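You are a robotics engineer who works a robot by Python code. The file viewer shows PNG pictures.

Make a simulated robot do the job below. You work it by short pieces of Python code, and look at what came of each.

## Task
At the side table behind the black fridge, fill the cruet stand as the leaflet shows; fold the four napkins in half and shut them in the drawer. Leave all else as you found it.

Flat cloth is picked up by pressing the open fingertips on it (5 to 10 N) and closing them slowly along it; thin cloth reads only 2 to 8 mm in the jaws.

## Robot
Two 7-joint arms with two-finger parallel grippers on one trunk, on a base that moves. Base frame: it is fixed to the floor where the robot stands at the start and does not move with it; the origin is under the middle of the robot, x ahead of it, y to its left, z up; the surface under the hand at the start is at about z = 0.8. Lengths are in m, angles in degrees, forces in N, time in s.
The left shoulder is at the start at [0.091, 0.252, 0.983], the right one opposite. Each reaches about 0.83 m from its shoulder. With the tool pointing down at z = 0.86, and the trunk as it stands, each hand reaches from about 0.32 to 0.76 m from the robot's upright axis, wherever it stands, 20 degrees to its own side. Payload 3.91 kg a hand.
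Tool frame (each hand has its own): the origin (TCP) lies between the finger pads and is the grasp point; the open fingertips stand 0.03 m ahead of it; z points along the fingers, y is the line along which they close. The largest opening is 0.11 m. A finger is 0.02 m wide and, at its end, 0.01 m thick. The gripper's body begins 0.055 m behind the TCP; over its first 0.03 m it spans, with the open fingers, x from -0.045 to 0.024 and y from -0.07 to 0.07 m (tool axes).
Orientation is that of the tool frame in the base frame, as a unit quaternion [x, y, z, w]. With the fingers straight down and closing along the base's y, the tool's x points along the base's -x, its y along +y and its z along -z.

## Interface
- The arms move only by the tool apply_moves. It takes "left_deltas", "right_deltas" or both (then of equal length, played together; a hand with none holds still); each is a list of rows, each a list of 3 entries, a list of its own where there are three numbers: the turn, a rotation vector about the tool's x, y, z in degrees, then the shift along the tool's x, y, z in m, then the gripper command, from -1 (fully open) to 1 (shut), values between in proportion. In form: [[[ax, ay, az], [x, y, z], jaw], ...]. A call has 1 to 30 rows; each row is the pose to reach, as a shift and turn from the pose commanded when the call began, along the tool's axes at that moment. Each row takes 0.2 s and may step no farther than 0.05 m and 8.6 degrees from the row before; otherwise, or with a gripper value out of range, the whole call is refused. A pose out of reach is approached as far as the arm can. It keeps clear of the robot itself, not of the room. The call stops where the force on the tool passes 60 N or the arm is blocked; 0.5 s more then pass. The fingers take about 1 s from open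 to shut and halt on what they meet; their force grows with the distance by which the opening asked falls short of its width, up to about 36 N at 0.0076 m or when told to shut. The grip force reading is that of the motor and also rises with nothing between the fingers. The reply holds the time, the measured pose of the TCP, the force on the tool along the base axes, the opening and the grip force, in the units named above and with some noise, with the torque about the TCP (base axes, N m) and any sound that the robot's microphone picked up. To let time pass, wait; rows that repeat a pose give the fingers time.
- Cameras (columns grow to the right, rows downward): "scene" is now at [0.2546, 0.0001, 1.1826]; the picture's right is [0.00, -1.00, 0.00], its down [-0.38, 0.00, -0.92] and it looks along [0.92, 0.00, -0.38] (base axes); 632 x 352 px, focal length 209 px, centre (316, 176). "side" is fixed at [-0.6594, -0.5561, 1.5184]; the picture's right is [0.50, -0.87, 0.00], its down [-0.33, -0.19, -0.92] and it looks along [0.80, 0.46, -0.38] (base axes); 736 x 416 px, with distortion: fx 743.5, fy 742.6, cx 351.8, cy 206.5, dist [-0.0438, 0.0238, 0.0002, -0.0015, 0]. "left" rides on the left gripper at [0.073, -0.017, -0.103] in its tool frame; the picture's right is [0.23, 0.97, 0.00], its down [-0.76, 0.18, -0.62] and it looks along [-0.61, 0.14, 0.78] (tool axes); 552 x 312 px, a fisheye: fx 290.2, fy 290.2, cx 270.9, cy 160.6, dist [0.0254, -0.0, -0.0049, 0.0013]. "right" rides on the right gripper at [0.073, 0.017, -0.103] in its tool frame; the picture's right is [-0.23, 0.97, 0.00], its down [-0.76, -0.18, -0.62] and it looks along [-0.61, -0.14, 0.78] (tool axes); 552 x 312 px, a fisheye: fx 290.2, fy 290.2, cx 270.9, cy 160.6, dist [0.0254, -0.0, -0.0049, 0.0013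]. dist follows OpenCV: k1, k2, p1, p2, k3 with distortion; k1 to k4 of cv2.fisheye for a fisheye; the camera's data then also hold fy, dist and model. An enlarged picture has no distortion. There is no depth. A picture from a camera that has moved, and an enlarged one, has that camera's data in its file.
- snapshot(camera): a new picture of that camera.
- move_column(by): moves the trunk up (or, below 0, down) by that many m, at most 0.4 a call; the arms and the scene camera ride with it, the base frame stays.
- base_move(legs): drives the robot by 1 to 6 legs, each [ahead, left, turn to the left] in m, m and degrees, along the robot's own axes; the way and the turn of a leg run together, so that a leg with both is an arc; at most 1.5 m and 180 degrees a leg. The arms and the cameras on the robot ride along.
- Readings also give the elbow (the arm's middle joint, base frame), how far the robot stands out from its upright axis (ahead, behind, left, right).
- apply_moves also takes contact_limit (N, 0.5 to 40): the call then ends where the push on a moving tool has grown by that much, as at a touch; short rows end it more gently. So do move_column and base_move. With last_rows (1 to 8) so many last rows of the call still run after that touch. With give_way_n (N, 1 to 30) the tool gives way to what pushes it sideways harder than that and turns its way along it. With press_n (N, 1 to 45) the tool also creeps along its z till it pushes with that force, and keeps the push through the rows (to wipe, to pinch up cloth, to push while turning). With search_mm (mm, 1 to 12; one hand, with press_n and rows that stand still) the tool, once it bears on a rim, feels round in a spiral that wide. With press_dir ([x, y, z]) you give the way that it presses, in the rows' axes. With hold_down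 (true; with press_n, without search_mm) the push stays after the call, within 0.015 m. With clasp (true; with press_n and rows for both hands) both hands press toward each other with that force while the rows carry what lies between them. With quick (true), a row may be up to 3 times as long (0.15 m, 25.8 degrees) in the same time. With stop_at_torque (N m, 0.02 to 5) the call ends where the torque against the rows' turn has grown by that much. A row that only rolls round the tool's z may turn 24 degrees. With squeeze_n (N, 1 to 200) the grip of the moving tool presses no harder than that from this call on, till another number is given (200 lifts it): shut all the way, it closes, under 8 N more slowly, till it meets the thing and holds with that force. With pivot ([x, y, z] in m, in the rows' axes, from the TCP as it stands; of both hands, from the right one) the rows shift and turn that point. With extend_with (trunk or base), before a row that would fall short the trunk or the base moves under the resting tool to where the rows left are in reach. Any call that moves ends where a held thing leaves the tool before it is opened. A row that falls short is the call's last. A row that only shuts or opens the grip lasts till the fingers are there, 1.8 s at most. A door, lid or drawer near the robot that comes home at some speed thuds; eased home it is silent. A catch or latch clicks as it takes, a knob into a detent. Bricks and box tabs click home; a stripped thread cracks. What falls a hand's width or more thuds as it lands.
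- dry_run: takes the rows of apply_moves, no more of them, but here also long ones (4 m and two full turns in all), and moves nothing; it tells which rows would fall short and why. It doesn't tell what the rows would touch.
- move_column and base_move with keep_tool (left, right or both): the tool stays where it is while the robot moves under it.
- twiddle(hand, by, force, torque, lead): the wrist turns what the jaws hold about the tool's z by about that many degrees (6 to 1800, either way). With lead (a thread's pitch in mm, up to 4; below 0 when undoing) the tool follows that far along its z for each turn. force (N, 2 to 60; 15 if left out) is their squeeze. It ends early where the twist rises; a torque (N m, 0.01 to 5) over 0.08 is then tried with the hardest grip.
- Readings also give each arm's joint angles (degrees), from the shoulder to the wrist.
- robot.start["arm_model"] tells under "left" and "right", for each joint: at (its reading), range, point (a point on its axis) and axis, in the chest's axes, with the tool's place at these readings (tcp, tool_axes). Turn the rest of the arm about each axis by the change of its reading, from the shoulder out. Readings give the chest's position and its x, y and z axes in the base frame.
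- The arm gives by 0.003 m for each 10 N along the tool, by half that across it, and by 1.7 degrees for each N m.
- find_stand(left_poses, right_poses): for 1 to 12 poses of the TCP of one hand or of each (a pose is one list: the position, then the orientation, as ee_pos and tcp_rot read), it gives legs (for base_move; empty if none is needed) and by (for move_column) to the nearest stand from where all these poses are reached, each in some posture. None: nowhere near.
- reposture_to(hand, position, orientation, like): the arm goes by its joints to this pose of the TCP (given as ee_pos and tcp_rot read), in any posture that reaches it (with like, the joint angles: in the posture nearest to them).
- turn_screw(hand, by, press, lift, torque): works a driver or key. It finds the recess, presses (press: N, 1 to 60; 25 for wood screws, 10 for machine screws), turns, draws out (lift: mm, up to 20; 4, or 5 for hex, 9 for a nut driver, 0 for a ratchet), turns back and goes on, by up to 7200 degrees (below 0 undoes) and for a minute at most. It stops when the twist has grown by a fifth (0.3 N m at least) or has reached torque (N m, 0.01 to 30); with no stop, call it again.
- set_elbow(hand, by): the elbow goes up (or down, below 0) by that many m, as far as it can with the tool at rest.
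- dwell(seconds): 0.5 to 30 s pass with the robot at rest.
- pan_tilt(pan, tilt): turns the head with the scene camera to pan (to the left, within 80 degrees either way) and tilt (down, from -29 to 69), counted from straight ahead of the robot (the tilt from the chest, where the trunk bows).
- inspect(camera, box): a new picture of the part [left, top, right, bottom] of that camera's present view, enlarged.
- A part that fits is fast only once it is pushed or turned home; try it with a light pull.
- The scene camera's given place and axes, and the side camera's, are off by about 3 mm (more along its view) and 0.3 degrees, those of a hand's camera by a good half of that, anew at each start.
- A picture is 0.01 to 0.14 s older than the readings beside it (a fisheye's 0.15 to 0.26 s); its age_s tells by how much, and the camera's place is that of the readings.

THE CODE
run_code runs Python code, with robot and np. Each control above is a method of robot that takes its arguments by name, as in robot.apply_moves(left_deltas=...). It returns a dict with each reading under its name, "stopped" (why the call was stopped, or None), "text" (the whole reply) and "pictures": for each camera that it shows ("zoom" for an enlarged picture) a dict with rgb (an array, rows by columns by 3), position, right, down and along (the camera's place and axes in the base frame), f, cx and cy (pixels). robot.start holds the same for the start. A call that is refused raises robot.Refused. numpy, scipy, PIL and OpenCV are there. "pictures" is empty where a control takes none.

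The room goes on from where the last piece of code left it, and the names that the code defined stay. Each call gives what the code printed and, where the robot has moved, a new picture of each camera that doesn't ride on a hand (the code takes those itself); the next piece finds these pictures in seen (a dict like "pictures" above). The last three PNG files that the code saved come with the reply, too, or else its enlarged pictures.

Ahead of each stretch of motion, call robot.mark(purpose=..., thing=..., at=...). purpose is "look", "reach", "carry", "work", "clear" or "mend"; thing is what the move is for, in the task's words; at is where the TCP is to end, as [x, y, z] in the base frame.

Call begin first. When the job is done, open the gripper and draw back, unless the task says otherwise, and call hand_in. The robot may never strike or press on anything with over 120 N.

Request:
begin()

```text
The code runs in /workdir/runs/start0.
clock: 0.0
left_ee_pos: [0.4919, 0.3395, 0.9531]
left_tcp_rot: [0.003, 1.0, 0.0, 0.001]
left_ft_force: [0.0, 0.0, 0.0]
left_torque: [0.0, 0.0, 0.0]
left_opening: 0.11
left_grasp_force: 0.1
left_joint angles: [154.2, 60.8, -97.2, 104.4, 107.2, -102.8, 44.3]
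left_elbow: [0.2599, 0.5279, 1.066]
right_ee_pos: [0.3512, -0.0977, 1.0517]
right_tcp_rot: [-0.001, 1.0, 0.001, 0.001]
right_ft_force: [0.0, 0.0, 0.0]
right_torque: [0.0, 0.0, 0.0]
right_opening: 0.11
right_grasp_force: 0.1
right_joint angles: [158.0, 29.7, -74.5, 114.4, -51.2, 104.2, -86.5]
right_elbow: [0.3459, -0.3921, 1.147]
trunk travel left (down, up): [-0.241, 0.273]
robot x, y, heading: [0.0001, 0.0003, 0.1]
stands out: [0.54, 0.32, 0.6, 0.46]
chest position: [0.0754, -0.0001, 0.9944]
chest axes: [[0.802, 0.0, -0.5973], [0.0, 1.0, 0.0], [0.5973, 0.0, 0.802]]
head pan, tilt: [0.0, 22.6]
at 0 s; pictures: scene, side
```

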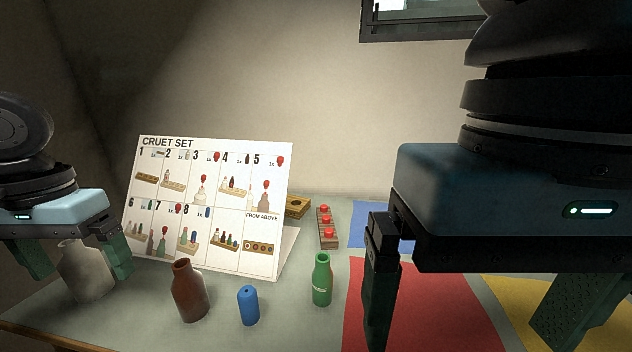

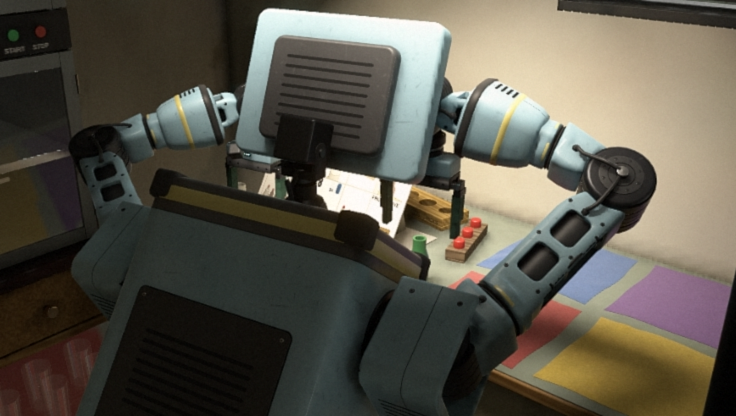

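```python
print(robot.start.keys())
for k,v in robot.start.items():
    if k not in('pictures','text'): print(k,v)
r=robot.inspect(camera="scene",box=[115,125,305,290])
print(r.keys())
z=r['pictures']['zoom']
print({k:(v if k!='rgb' else v.shape) for k,v in z.items()})
from PIL import Image
Image.fromarray(z['rgb']).save('leaf.png')
```

```text
dict_keys(['stopped', 'text', 'clock', 'left_ee_pos', 'left_tcp_rot', 'left_ft_force', 'left_torque', 'left_opening', 'left_grasp_force', 'left_joint angles', 'left_elbow', 'right_ee_pos', 'right_tcp_rot', 'right_ft_force', 'right_torque', 'right_opening', 'right_grasp_force', 'right_joint angles', 'right_elbow', 'trunk travel left (down, up)', 'robot x, y, heading', 'stands out', 'chest position', 'chest axes', 'head pan, tilt', 'pictures', 'arm_model'])
stopped None
clock 0.0
left_ee_pos [0.4919, 0.3395, 0.9531]
left_tcp_rot [0.003, 1.0, 0.0, 0.001]
left_ft_force [0.0, 0.0, 0.0]
left_torque [0.0, 0.0, 0.0]
left_opening 0.11
left_grasp_force 0.1
left_joint angles [154.2, 60.8, -97.2, 104.4, 107.2, -102.8, 44.3]
left_elbow [0.2599, 0.5279, 1.066]
right_ee_pos [0.3512, -0.0977, 1.0517]
right_tcp_rot [-0.001, 1.0, 0.001, 0.001]
right_ft_force [0.0, 0.0, 0.0]
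right_torque [0.0, 0.0, 0.0]
right_opening 0.11
right_grasp_force 0.1
right_joint angles [158.0, 29.7, -74.5, 114.4, -51.2, 104.2, -86.5]
right_elbow [0.3459, -0.3921, 1.147]
trunk travel left (down, up) [-0.241, 0.273]
robot x, y, heading [0.0001, 0.0003, 0.1]
stands out [0.54, 0.32, 0.6, 0.46]
chest position [0.0754, -0.0001, 0.9944]
chest axes [[0.802, 0.0, -0.5973], [0.0, 1.0, 0.0], [0.5973, 0.0, 0.802]]
head pan, tilt [0.0, 22.6]
arm_model {'left': {'at': [154.16, 60.85, -97.23, 104.38, 107.23, -102.8, 44.32], 'range': [[-66.0, 170.0], [-23.0, 147.0], [-147.0, 147.0], [2.0, 144.0], [-164.0, 164.0], [-115.0, 115.0], [-172.0, 172.0]], 'point': [[0.02, 0.182, 0.0], [0.02, 0.252, 0.0], [0.0412, 0.3392, 0.0438], [0.1054, 0.5281, 0.1677], [0.1568, 0.4826, 0.2441], [0.2451, 0.3395, 0.368], [0.278, 0.3394, 0.324]], 'axis': [[0.0, -1.0, 0.0], [-0.9, 0.0, 0.4359], [-0.2123, -0.8733, -0.4384], [0.8449, 0.0613, -0.5314], [-0.4228, 0.685, -0.5933], [-0.5631, -0.7115, -0.4202], [-0.5986, 0.0007, 0.801]], 'slides': [False, False, False, False, False, False, False], 'tcp': [0.3589, 0.3393, 0.2159], 'tool_axes': [[-0.801, 0.0056, -0.5986], [0.0049, 1.0, 0.0028], [0.5986, -0.0007, -0.801]]}, 'right': {'at': [158.05, 29.72, -74.48, 114.41, -51.22, 104.21, -86.48], 'range': [[-66.0, 170.0], [-23.0, 147.0], [-147.0, 147.0], [2.0, 144.0], [-164.0, 164.0], [-115.0, 115.0], [-172.0, 172.0]], 'point': [[0.02, -0.182, 0.0], [0.02, -0.252, 0.0], [0.0524, -0.3015, 0.0804], [0.126, -0.3919, 0.2844], [0.1145, -0.3, 0.329], [0.0732, -0.098, 0.3627], [0.1062, -0.0979, 0.3187]], 'axis': [[0.0, -1.0, 0.0], [0.9275, 0.0, -0.3738], [0.3247, -0.4957, 0.8055], [-0.9433, -0.2325, 0.2371], [-0.1977, 0.9669, 0.1616], [-0.7989, -0.0633, -0.5982], [0.5993, 0.0024, -0.8005]], 'slides': [False, False, False, False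, False, False, False], 'tcp': [0.1871, -0.0976, 0.2106], 'tool_axes': [[-0.8005, -0.002, -0.5993], [-0.003, 1.0, 0.0007], [0.5993, 0.0024, -0.8005]]}}
dict_keys(['stopped', 'text', '2.13 times; it has an f, cx and cy of its own', 'pictures'])
{'position': array([2.5460e-01, 1.0000e-04, 1.1826e+00]), 'right': array([ 0., -1.,  0.]), 'down': array([-0.3839,  0.    , -0.9234]), 'along': array([ 0.9234,  0.    , -0.3839]), 'f': 446.1, 'cx': 542.1, 'cy': 108.8, 'age_s': 0.132, 'rgb': (352, 632, 3)}
at 0 s; pictures: leaf.png
```

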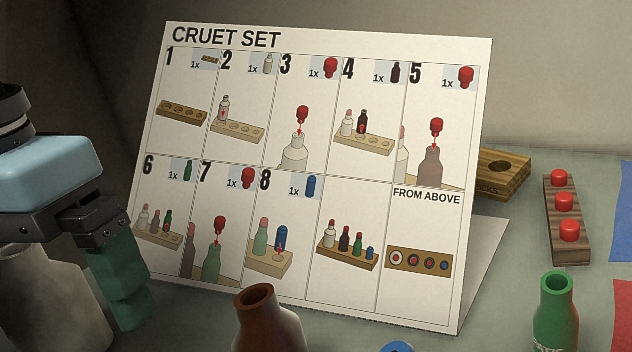

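```python
def insp(cam,box,name,scale=None):
    r=robot.inspect(camera=cam,box=box)
    z=r['pictures']['zoom']
    im=Image.fromarray(z['rgb'])
    if scale: im=im.resize((int(im.width*scale),int(im.height*scale)),Image.LANCZOS)
    im.save(name)
    return z
insp('scene',[128,140,228,205],'a.png',2)
insp('scene',[195,140,295,215],'b.png',2)
insp('scene',[120,195,225,265],'c.png',2)
```

```text
at 0 s; pictures: a.png, b.png, c.png
```

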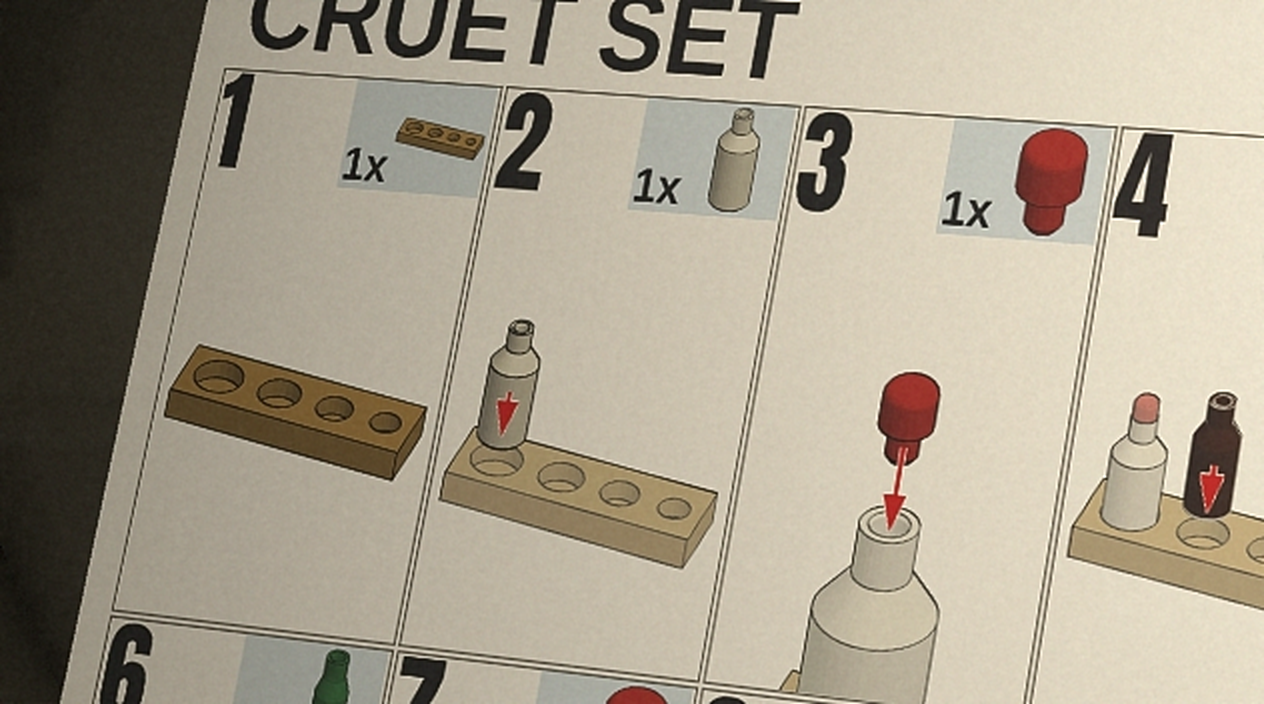

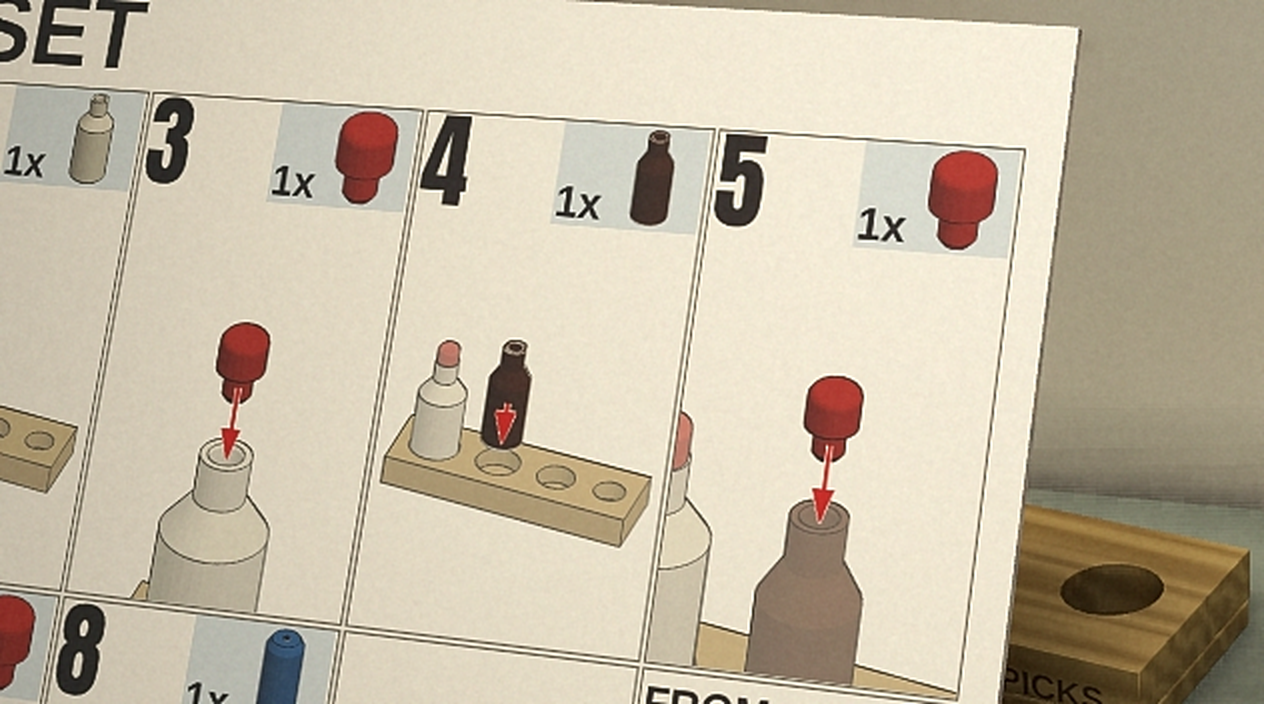

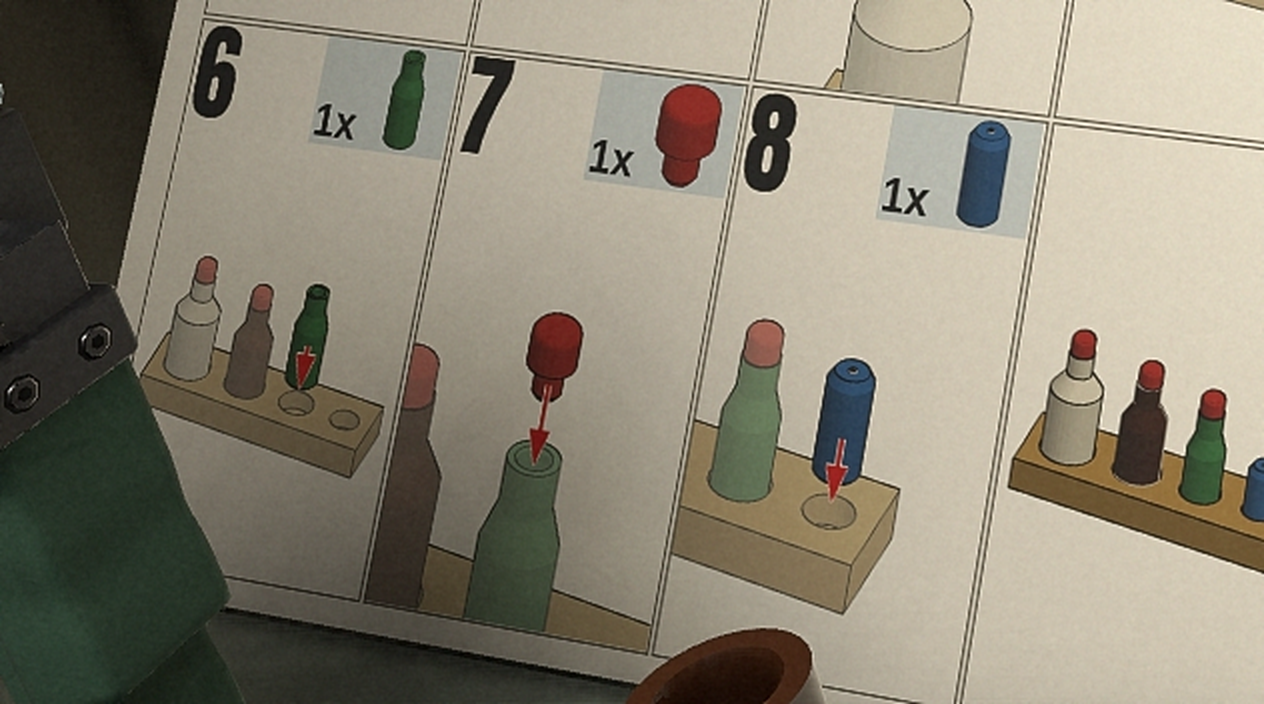

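```python
insp('scene',[195,205,295,285],'a.png',2)
l=robot.snapshot(camera='left'); r=robot.snapshot(camera='right')
L0=l['pictures']['left']; R0=r['pictures']['right']
print({k:(v if k!='rgb' else v.shape) for k,v in L0.items()})
print({k:(v if k!='rgb' else v.shape) for k,v in R0.items()})
def sv(p,name,scale=2):
    im=Image.fromarray(p['rgb']); im=im.resize((int(im.width*scale),int(im.height*scale)),Image.LANCZOS); im.save(name)
sv(L0,'b.png');sv(R0,'c.png')
print({k:(v if k!='rgb' else v.shape) for k,v in robot.start['pictures']['side'].items()})
```

```text
{'position': array([0.4198, 0.3226, 1.0568]), 'right': array([-2.214e-01,  9.752e-01, -3.000e-04]), 'down': array([0.7621, 0.1732, 0.6238]), 'along': array([ 0.6085,  0.1378, -0.7816]), 'f': 290.2, 'cx': 270.9, 'cy': 160.6, 'fy': 290.2, 'dist': array([ 0.0254, -0.    , -0.0049,  0.0013]), 'model': 'fisheye', 'age_s': 0.173, 'rgb': (312, 552, 3)}
{'position': array([ 0.2775, -0.0819,  1.1554]), 'right': array([0.2258, 0.9742, 0.0031]), 'down': array([ 0.7609, -0.1784,  0.6239]), 'along': array([ 0.6084, -0.1385, -0.7815]), 'f': 290.2, 'cx': 270.9, 'cy': 160.6, 'fy': 290.2, 'dist': array([ 0.0254, -0.    , -0.0049,  0.0013]), 'model': 'fisheye', 'age_s': 0.226, 'rgb': (312, 552, 3)}
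{'position': array([-0.6594, -0.5561,  1.5184]), 'right': array([ 0.5002, -0.8659,  0.    ]), 'down': array([-0.3319, -0.1917, -0.9236]), 'along': array([ 0.7998,  0.462 , -0.3833]), 'f': 743.5, 'cx': 351.8, 'cy': 206.5, 'fy': 742.6, 'dist': array([-0.0438,  0.0238,  0.0002, -0.0015,  0.    ]), 'model': 'radial', 'age_s': 0.126, 'rgb': (416, 736, 3)}
at 0 s; pictures: a.png, b.png, c.png
```

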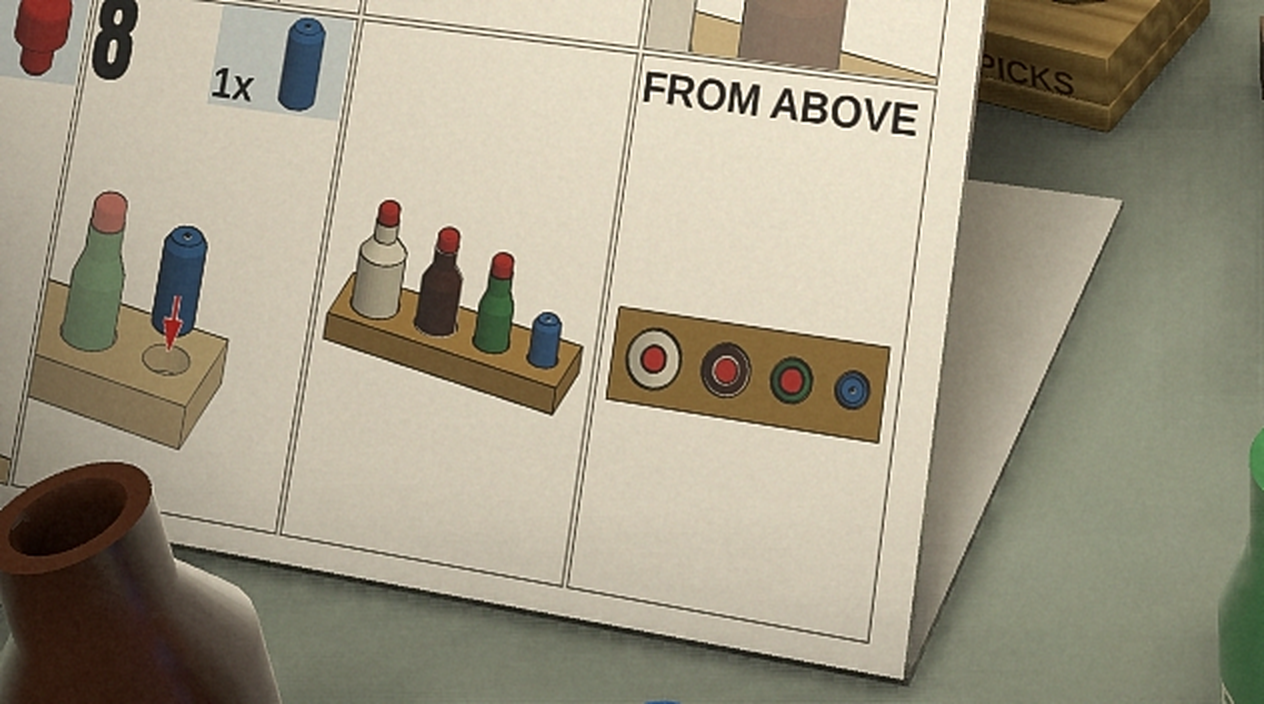

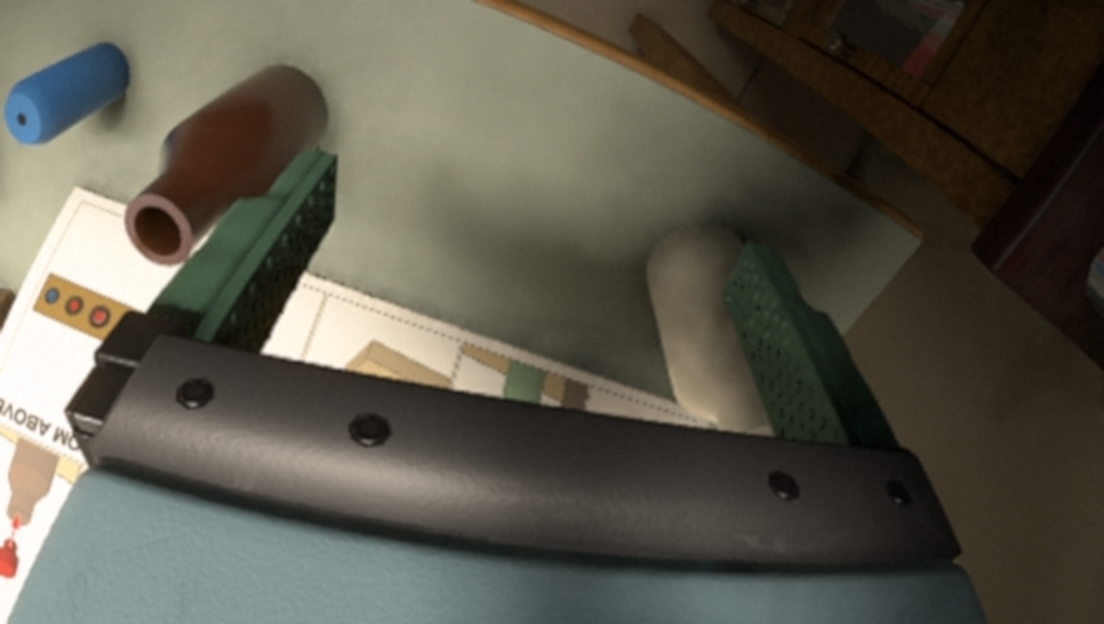

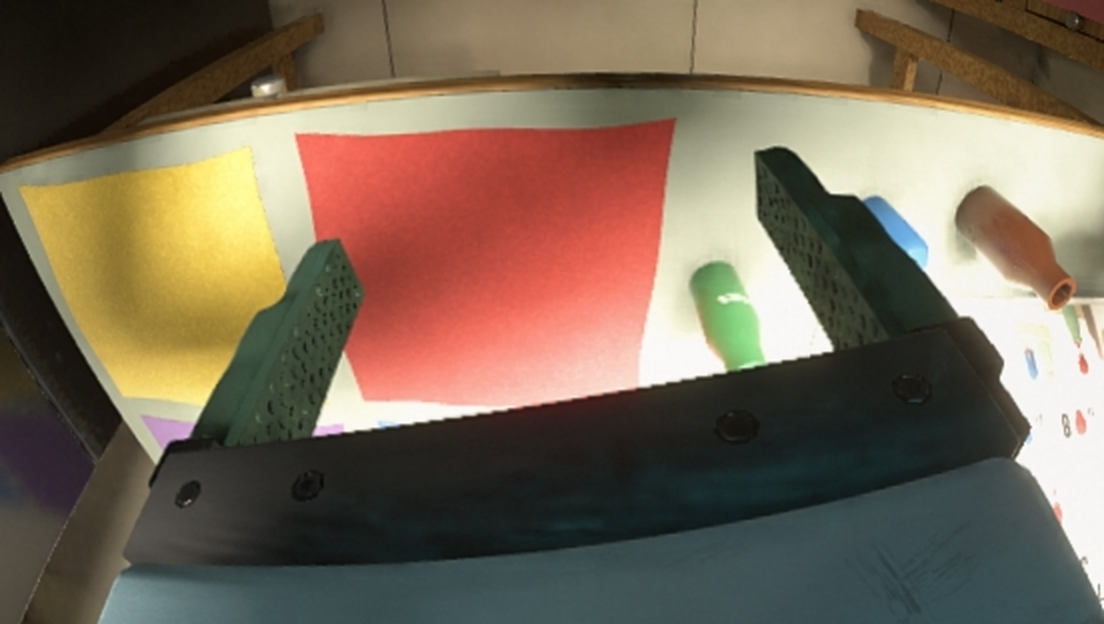

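```python
import cv2
from scipy.spatial.transform import Rotation as Rot
def ray(p,u,v):
    fx=p['f']; fy=p.get('fy',fx)
    K=np.array([[fx,0,p['cx']],[0,fy,p['cy']],[0,0,1.]])
    pt=np.array([[[u,v]]],dtype=np.float64)
    m=p.get('model')
    if m=='fisheye': x,y=cv2.fisheye.undistortPoints(pt,K,np.array(p['dist'],float))[0,0]
    elif m=='radial': x,y=cv2.undistortPoints(pt,K,np.array(p['dist'],float))[0,0]
    else: x,y=(u-p['cx'])/fx,(v-p['cy'])/fy
    d=np.array(p['along'])+x*np.array(p['right'])+y*np.array(p['down'])
    return np.array(p['position'],float),d/np.linalg.norm(d)
def onz(p,u,v,z):
    o,d=ray(p,u,v); return o+d*(z-o[2])/d[2]
def proj(p,X):
    X=np.atleast_2d(np.array(X,float))-np.array(p['position'])
    c=np.stack([X@np.array(p['right']),X@np.array(p['down']),X@np.array(p['along'])],1)
    fx=p['f']; fy=p.get('fy',fx)
    K=np.array([[fx,0,p['cx']],[0,fy,p['cy']],[0,0,1.]])
    m=p.get('model')
    if m=='fisheye': return cv2.fisheye.projectPoints(c[None],np.zeros(3),np.zeros(3),K,np.array(p['dist'],float))[0][0]
    if m=='radial': return cv2.projectPoints(c,np.zeros(3),np.zeros(3),K,np.array(p['dist'],float))[0][:,0]
    return np.stack([fx*c[:,0]/c[:,2]+p['cx'],fy*c[:,1]/c[:,2]+p['cy']],1)
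def tri(*obs):
    A=np.zeros((3,3));b=np.zeros(3);rs=[]
    for p,u,v in obs:
        o,d=ray(p,u,v);M=np.eye(3)-np.outer(d,d);A+=M;b+=M@o;rs.append((o,M))
    X=np.linalg.solve(A,b)
    return X,[round(float(np.linalg.norm(M@(X-o))),4) for o,M in rs]
np.set_printoptions(precision=4,suppress=True)
S0=robot.start['pictures']['scene']; D0=robot.start['pictures']['side']
za=insp('side',[370,170,510,290],'a.png',1.5)
zb=insp('side',[440,220,736,416],'b.png',1.5)
zc=insp('scene',[270,180,370,260],'c.png',2)
for z in (za,zb,zc): print({k:(v if k!='rgb' else v.shape) for k,v in z.items()})
```

```text
{'position': array([-0.6594, -0.5561,  1.5184]), 'right': array([ 0.5002, -0.8659,  0.    ]), 'down': array([-0.3319, -0.1917, -0.9236]), 'along': array([ 0.7998,  0.462 , -0.3833]), 'f': 2566.4, 'cx': 62.5, 'cy': 126.5, 'age_s': 0.126, 'rgb': (416, 736, 3)}
{'position': array([-0.6594, -0.5561,  1.5184]), 'right': array([ 0.5002, -0.8659,  0.    ]), 'down': array([-0.3319, -0.1917, -0.9236]), 'along': array([ 0.7998,  0.462 , -0.3833]), 'f': 1552.8, 'cx': -81.1, 'cy': -28.3, 'age_s': 0.126, 'rgb': (416, 736, 3)}
{'position': array([0.2546, 0.0001, 1.1826]), 'right': array([ 0., -1.,  0.]), 'down': array([-0.3839,  0.    , -0.9234]), 'along': array([ 0.9234,  0.    , -0.3839]), 'f': 920.1, 'cx': 298.4, 'cy': -17.6, 'age_s': 0.132, 'rgb': (352, 632, 3)}
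at 0 s; pictures: a.png, b.png, c.png
```

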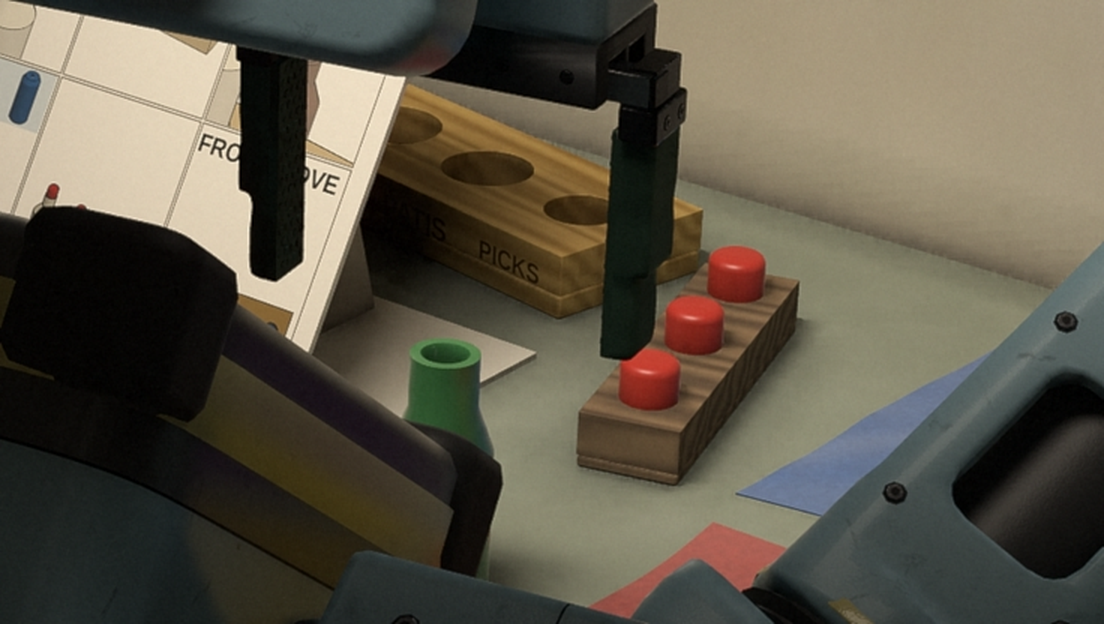

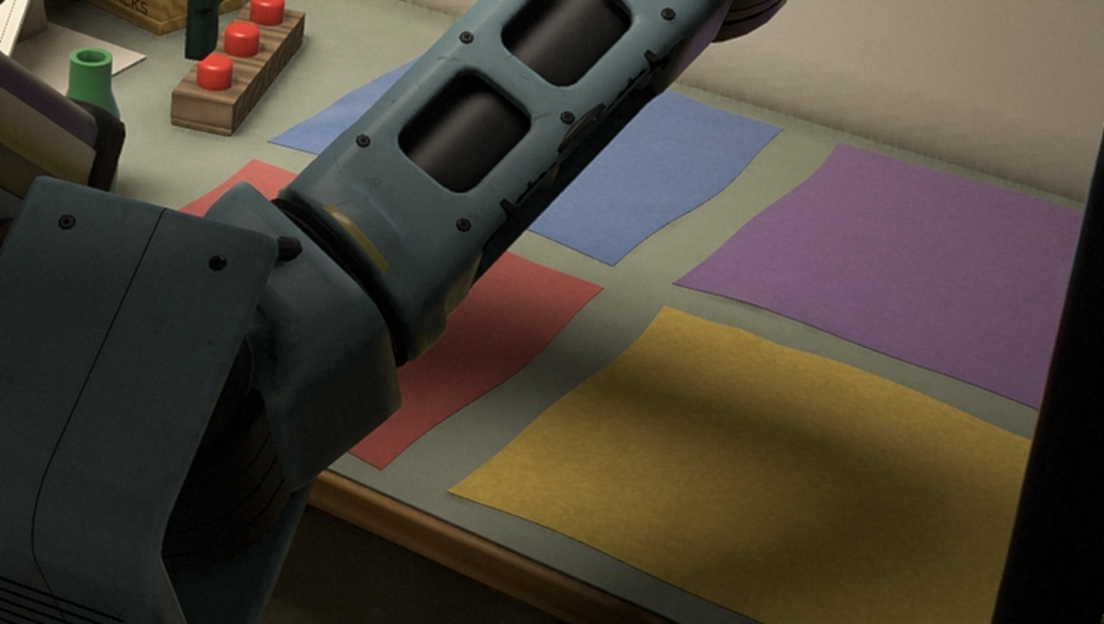

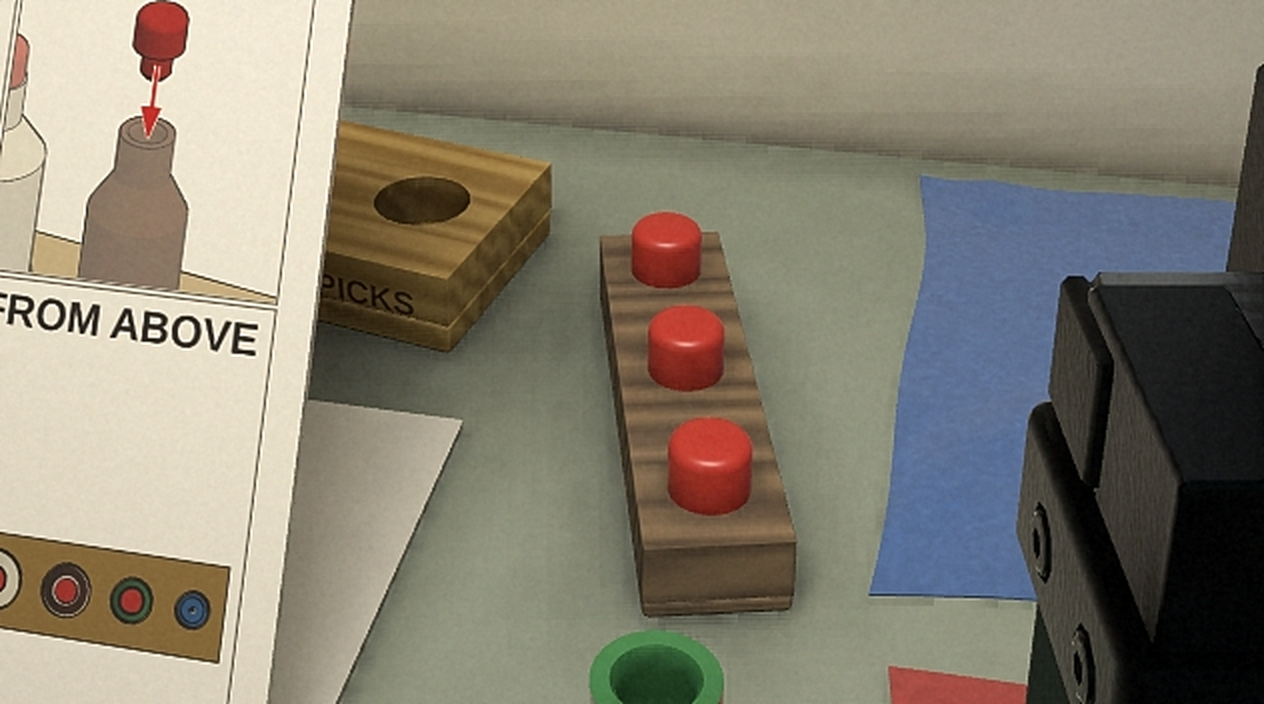

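```python
pts={'blue nl':((737,493),(870,595)),'red fl':((713,523),(889,667)),'stand b':((561,318),(448,351)),'stand t nr':((562,257),(449,279)),'stand t fr':((702,210),(551,163)),
's1':((650,362),(710,440)),'s2':((695,308),(686,325)),'s3':((737,259),(666,229)),'green':((445,352),(657,680)),'leaf':((537,355),(462,421)),'rack nl':((579,412),(641,543)),'rack nr':((681,432),(795,541))}
for k,(a,b) in pts.items():
    print(k,*tri((za,a[0]/1.5,a[1]/1.5),(zc,b[0]/2,b[1]/2)))
for nm,uv in {'red nl':(676,119),'red nr':(296,133),'yel nl':(249,147),'yel nr':(20,186),'knob':(267,87),'edge1':(550,88),'edge2':(100,150),'edge3':(1000,115)}.items():
    print(nm,onz(R0,uv[0]/2,uv[1]/2,0.80))
for nm,uv in {'corner':(921,240),'edge':(480,5),'e2':(850,335)}.items():
    print(nm,onz(L0,uv[0]/2,uv[1]/2,0.80))
```

```text
blue nl [ 0.6865 -0.0811  0.8016] [0.0007, 0.0007]
red fl [ 0.6573 -0.0824  0.8016] [0.0005, 0.0005]
stand b [0.8171 0.0537 0.7979] [0.0008, 0.0008]
stand t nr [0.8124 0.0523 0.8306] [0.0001, 0.0001]
stand t fr [0.8954 0.0183 0.8309] [0.0005, 0.0005]
s1 [ 0.7051 -0.0335  0.8425] [0.0, 0.0]
s2 [ 0.7658 -0.0291  0.8423] [0.0, 0.0]
s3 [ 0.8272 -0.0246  0.8414] [0.0005, 0.0005]
green [ 0.5437 -0.0127  0.9064] [0.0011, 0.0011]
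leaf [0.773  0.0457 0.7995] [0.0004, 0.0004]
rack nl [ 0.6816 -0.0128  0.8243] [0.0002, 0.0002]
rack nr [ 0.6814 -0.0574  0.8257] [0.0006, 0.0006]
red nl [ 0.4123 -0.0237  0.8   ]
red nr [ 0.3598 -0.2686  0.8   ]
yel nl [ 0.3579 -0.3072  0.8   ]
yel nr [ 0.3063 -0.549   0.8   ]
knob [ 0.323  -0.2752  0.8   ]
edge1 [ 0.3761 -0.0984  0.8   ]
edge2 [ 0.314  -0.4359  0.8   ]
edge3 [0.4392 0.2365 0.8   ]
corner [0.5117 0.5701 0.8   ]
edge [0.4586 0.3045 0.8   ]
e2 [0.5873 0.5609 0.8   ]
at 0 s; pictures: none, as the robot has not moved
```

```python
robot.mark(purpose="look",thing="drawer, napkins and fridge",at=[0.3512,-0.0977,1.0517])
r=robot.pan_tilt(pan=-55,tilt=50)
print(r['text'])
S1=r['pictures']['scene']; sv(S1,'a.png')
```

```text
clock: 1.4
left_ee_pos: [0.4919, 0.3395, 0.9532]
left_tcp_rot: [0.003, 1.0, 0.0, 0.001]
left_ft_force: [0.0, 0.0, 0.0]
left_torque: [0.0, 0.0, 0.0]
left_opening: 0.11
left_grasp_force: 0.0
left_joint angles: [154.2, 60.8, -97.2, 104.4, 107.2, -102.8, 44.3]
left_elbow: [0.2599, 0.5279, 1.066]
right_ee_pos: [0.3512, -0.0976, 1.0516]
right_tcp_rot: [-0.001, 1.0, 0.001, 0.001]
right_ft_force: [0.0, 0.1, 0.0]
right_torque: [-0.01, 0.0, 0.0]
right_opening: 0.11
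right_grasp_force: 0.0
right_joint angles: [158.0, 29.7, -74.5, 114.4, -51.2, 104.2, -86.5]
right_elbow: [0.3459, -0.3921, 1.147]
trunk travel left (down, up): [-0.241, 0.273]
robot x, y, heading: [0.0001, 0.0003, 0.1]
stands out: [0.54, 0.32, 0.6, 0.46]
chest position: [0.0754, -0.0001, 0.9944]
chest axes: [[0.802, 0.0, -0.5973], [0.0, 1.0, 0.0], [0.5973, 0.0, 0.802]]
head pan, tilt: [-37.7, 41.3]
cut short: leg 1
Traceback (most recent call last):
  File "code6", line 4, in <module>
    S1=r['pictures']['scene']; sv(S1,'a.png')
       ~~~~~~~~~~~~~^^^^^^^^^
KeyError: 'scene'
at 1 s; pictures: scene, side
```

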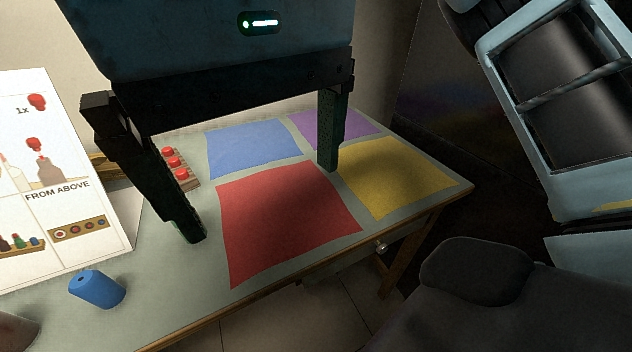

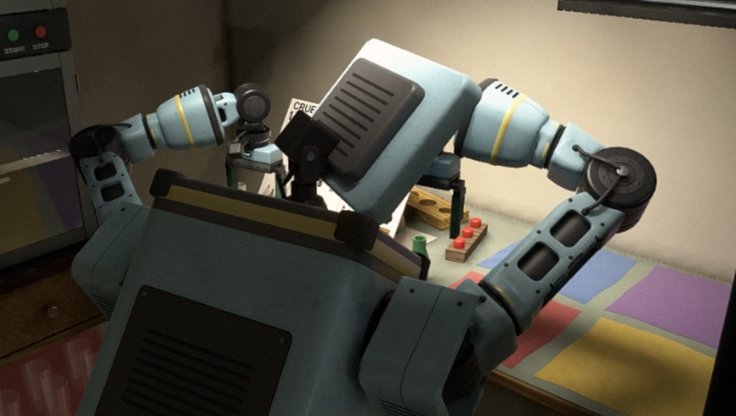

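```python
print(r['stopped'])
S1=seen['scene']; print({k:(v if k!='rgb' else v.shape) for k,v in S1.items()})
def gam(p,name,scale=2,g=0.5):
    a=(255*(p['rgb']/255.)**g).astype(np.uint8)
    im=Image.fromarray(a); im=im.resize((int(im.width*scale),int(im.height*scale)),Image.LANCZOS); im.save(name)
z1=robot.inspect(camera='scene',box=[280,190,480,310])['pictures']['zoom']; gam(z1,'a.png')
z2=robot.inspect(camera='scene',box=[190,95,490,295])['pictures']['zoom']; gam(z2,'b.png',2,0.8)
gam(S1,'c.png',2,0.5)
```

```text
None
{'position': array([ 0.2285, -0.0514,  1.1534]), 'right': array([-0.6117, -0.7911,  0.    ]), 'down': array([-0.5224,  0.404 , -0.7509]), 'along': array([ 0.594 , -0.4593, -0.6604]), 'f': 209.1, 'cx': 316.0, 'cy': 176.0, 'age_s': 0.134, 'rgb': (352, 632, 3)}
at 1 s; pictures: a.png, b.png, c.png
```

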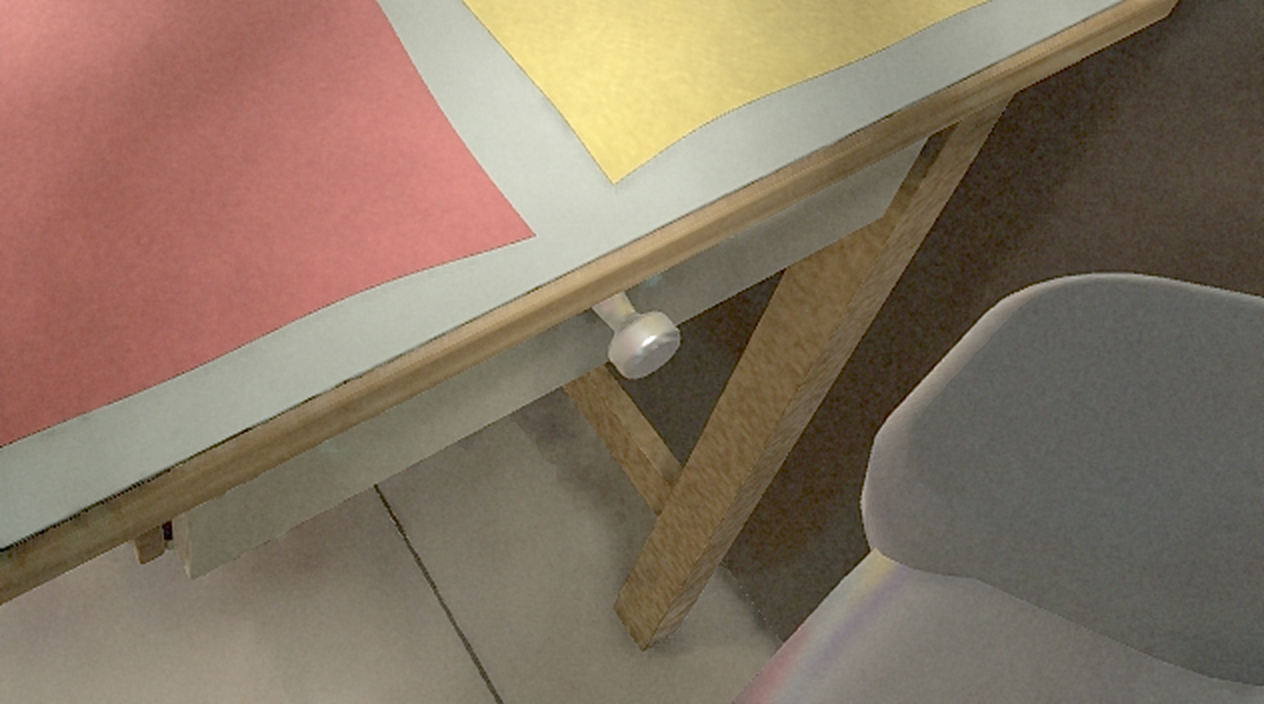

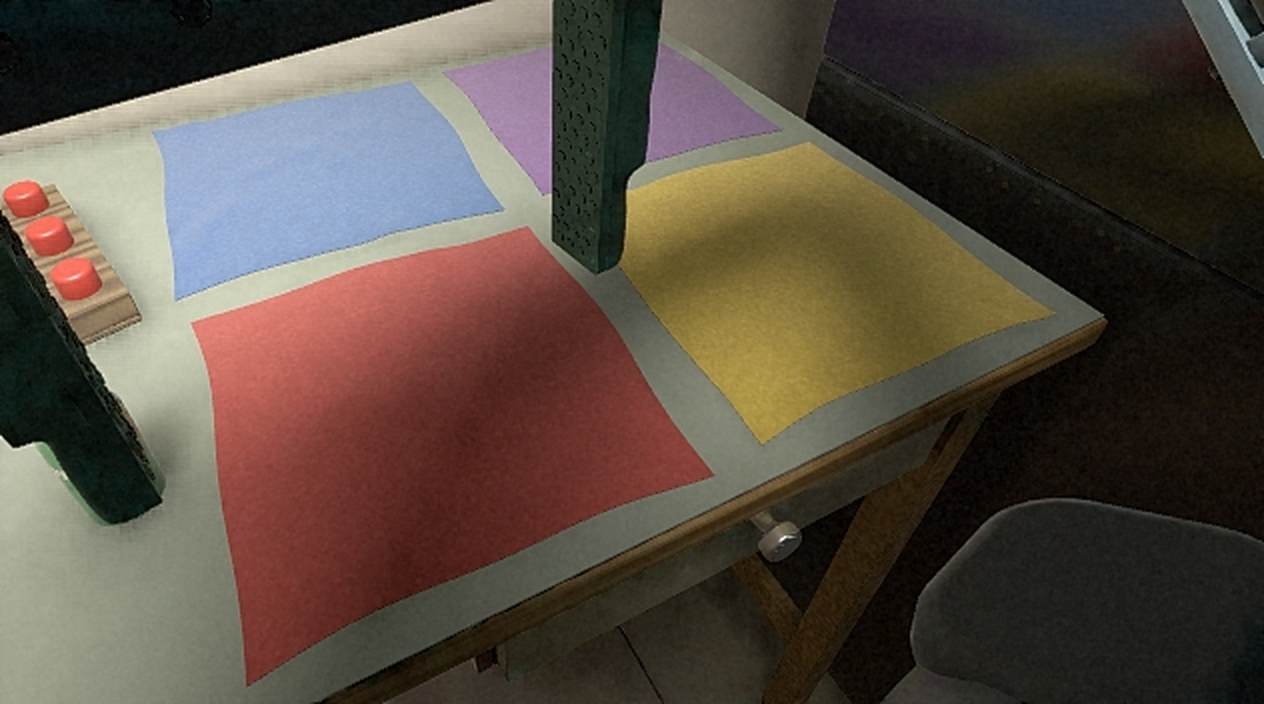

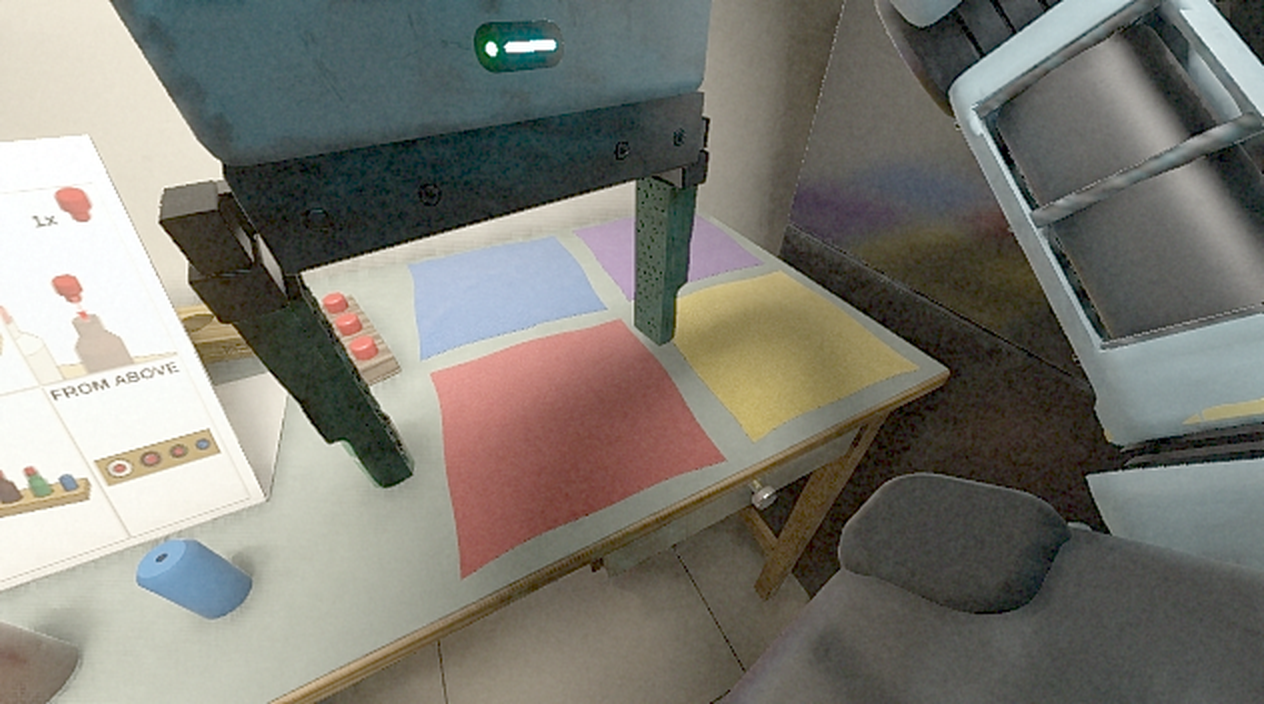

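```python
N={'red':[(248,685),(714,475),(529,227),(192,323)],'yel':[(763,444),(1056,315),(811,142),(None,None)],'blue':[(176,299),(503,209),(414,82),(152,131)],'pur':[(544,194),(782,130),(665,41),(443,71)]}
for k,c in N.items():
    print(k,[onz(z2,u/2,v/2,0.8005)[:2] for u,v in c if u])
print('yel fl',onz(zb,664/1.5,306/1.5,0.8005),'yel nl',onz(zb,447/1.5,491/1.5,.8005),'pur nl',onz(zb,674/1.5,284/1.5,.8005),'pur fl',onz(zb,838/1.5,144/1.5,.8005))
e1=onz(z2,1105/2,317/2,0.8);e2=onz(z2,320/2,702/2,0.8);e3=onz(z2,800/2,115/2,0.8)
print(e1,e2,e3,np.degrees(np.arctan2(*(e2-e1)[:2])),np.degrees(np.arctan2((e3-e1)[1],(e3-e1)[0])))
print('knob',tri((z1,645/2,345/2),(R0,267/2,87/2)))
print('leg foot',onz(z1,645/2,650/2,0),'fridge floor',onz(z1,720/2,562/2,0),onz(z1,780/2,640/2,0))
print('fridge',onz(S1,280*1+0,0,0.8))
zs=insp('side',[150,60,400,240],'a.png',1.5)
gam(S0,'b.png',2,0.7)
zl=robot.inspect(camera='left',box=[0,0,200,150])['pictures']['zoom']; sv(zl,'c.png',2)
```

```text
red [array([ 0.4132, -0.0243]), array([ 0.3611, -0.272 ]), array([ 0.6106, -0.3281]), array([ 0.6641, -0.0798])]
yel [array([ 0.3582, -0.3104]), array([ 0.3053, -0.5568]), array([ 0.5556, -0.6148])]
blue [array([ 0.6958, -0.0788]), array([ 0.6435, -0.3259]), array([ 0.89  , -0.3842]), array([ 0.9526, -0.1347])]
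pur [array([ 0.6401, -0.3658]), array([ 0.5865, -0.6112]), array([ 0.8032, -0.6688]), array([ 0.8938, -0.4223])]
yel fl [ 0.6056 -0.3616  0.8005] yel nl [ 0.3615 -0.3066  0.8005] pur nl [ 0.6345 -0.361   0.8005] pur fl [ 0.8782 -0.415   0.8005]
[ 0.2837 -0.5824  0.8   ] [ 0.3871 -0.0468  0.8   ] [ 0.5952 -0.6497  0.8   ] 10.933868341933328 -12.190722072607675
knob (array([ 0.3347, -0.3268,  0.7063]), [0.0007, 0.0007])
leg foot [ 0.3206 -0.539   0.    ] fridge floor [ 0.3254 -0.6485  0.    ] [ 0.2552 -0.6362  0.    ]
fridge [14.4193 -8.3134  0.8   ]
at 1 s; pictures: a.png, b.png, c.png
```

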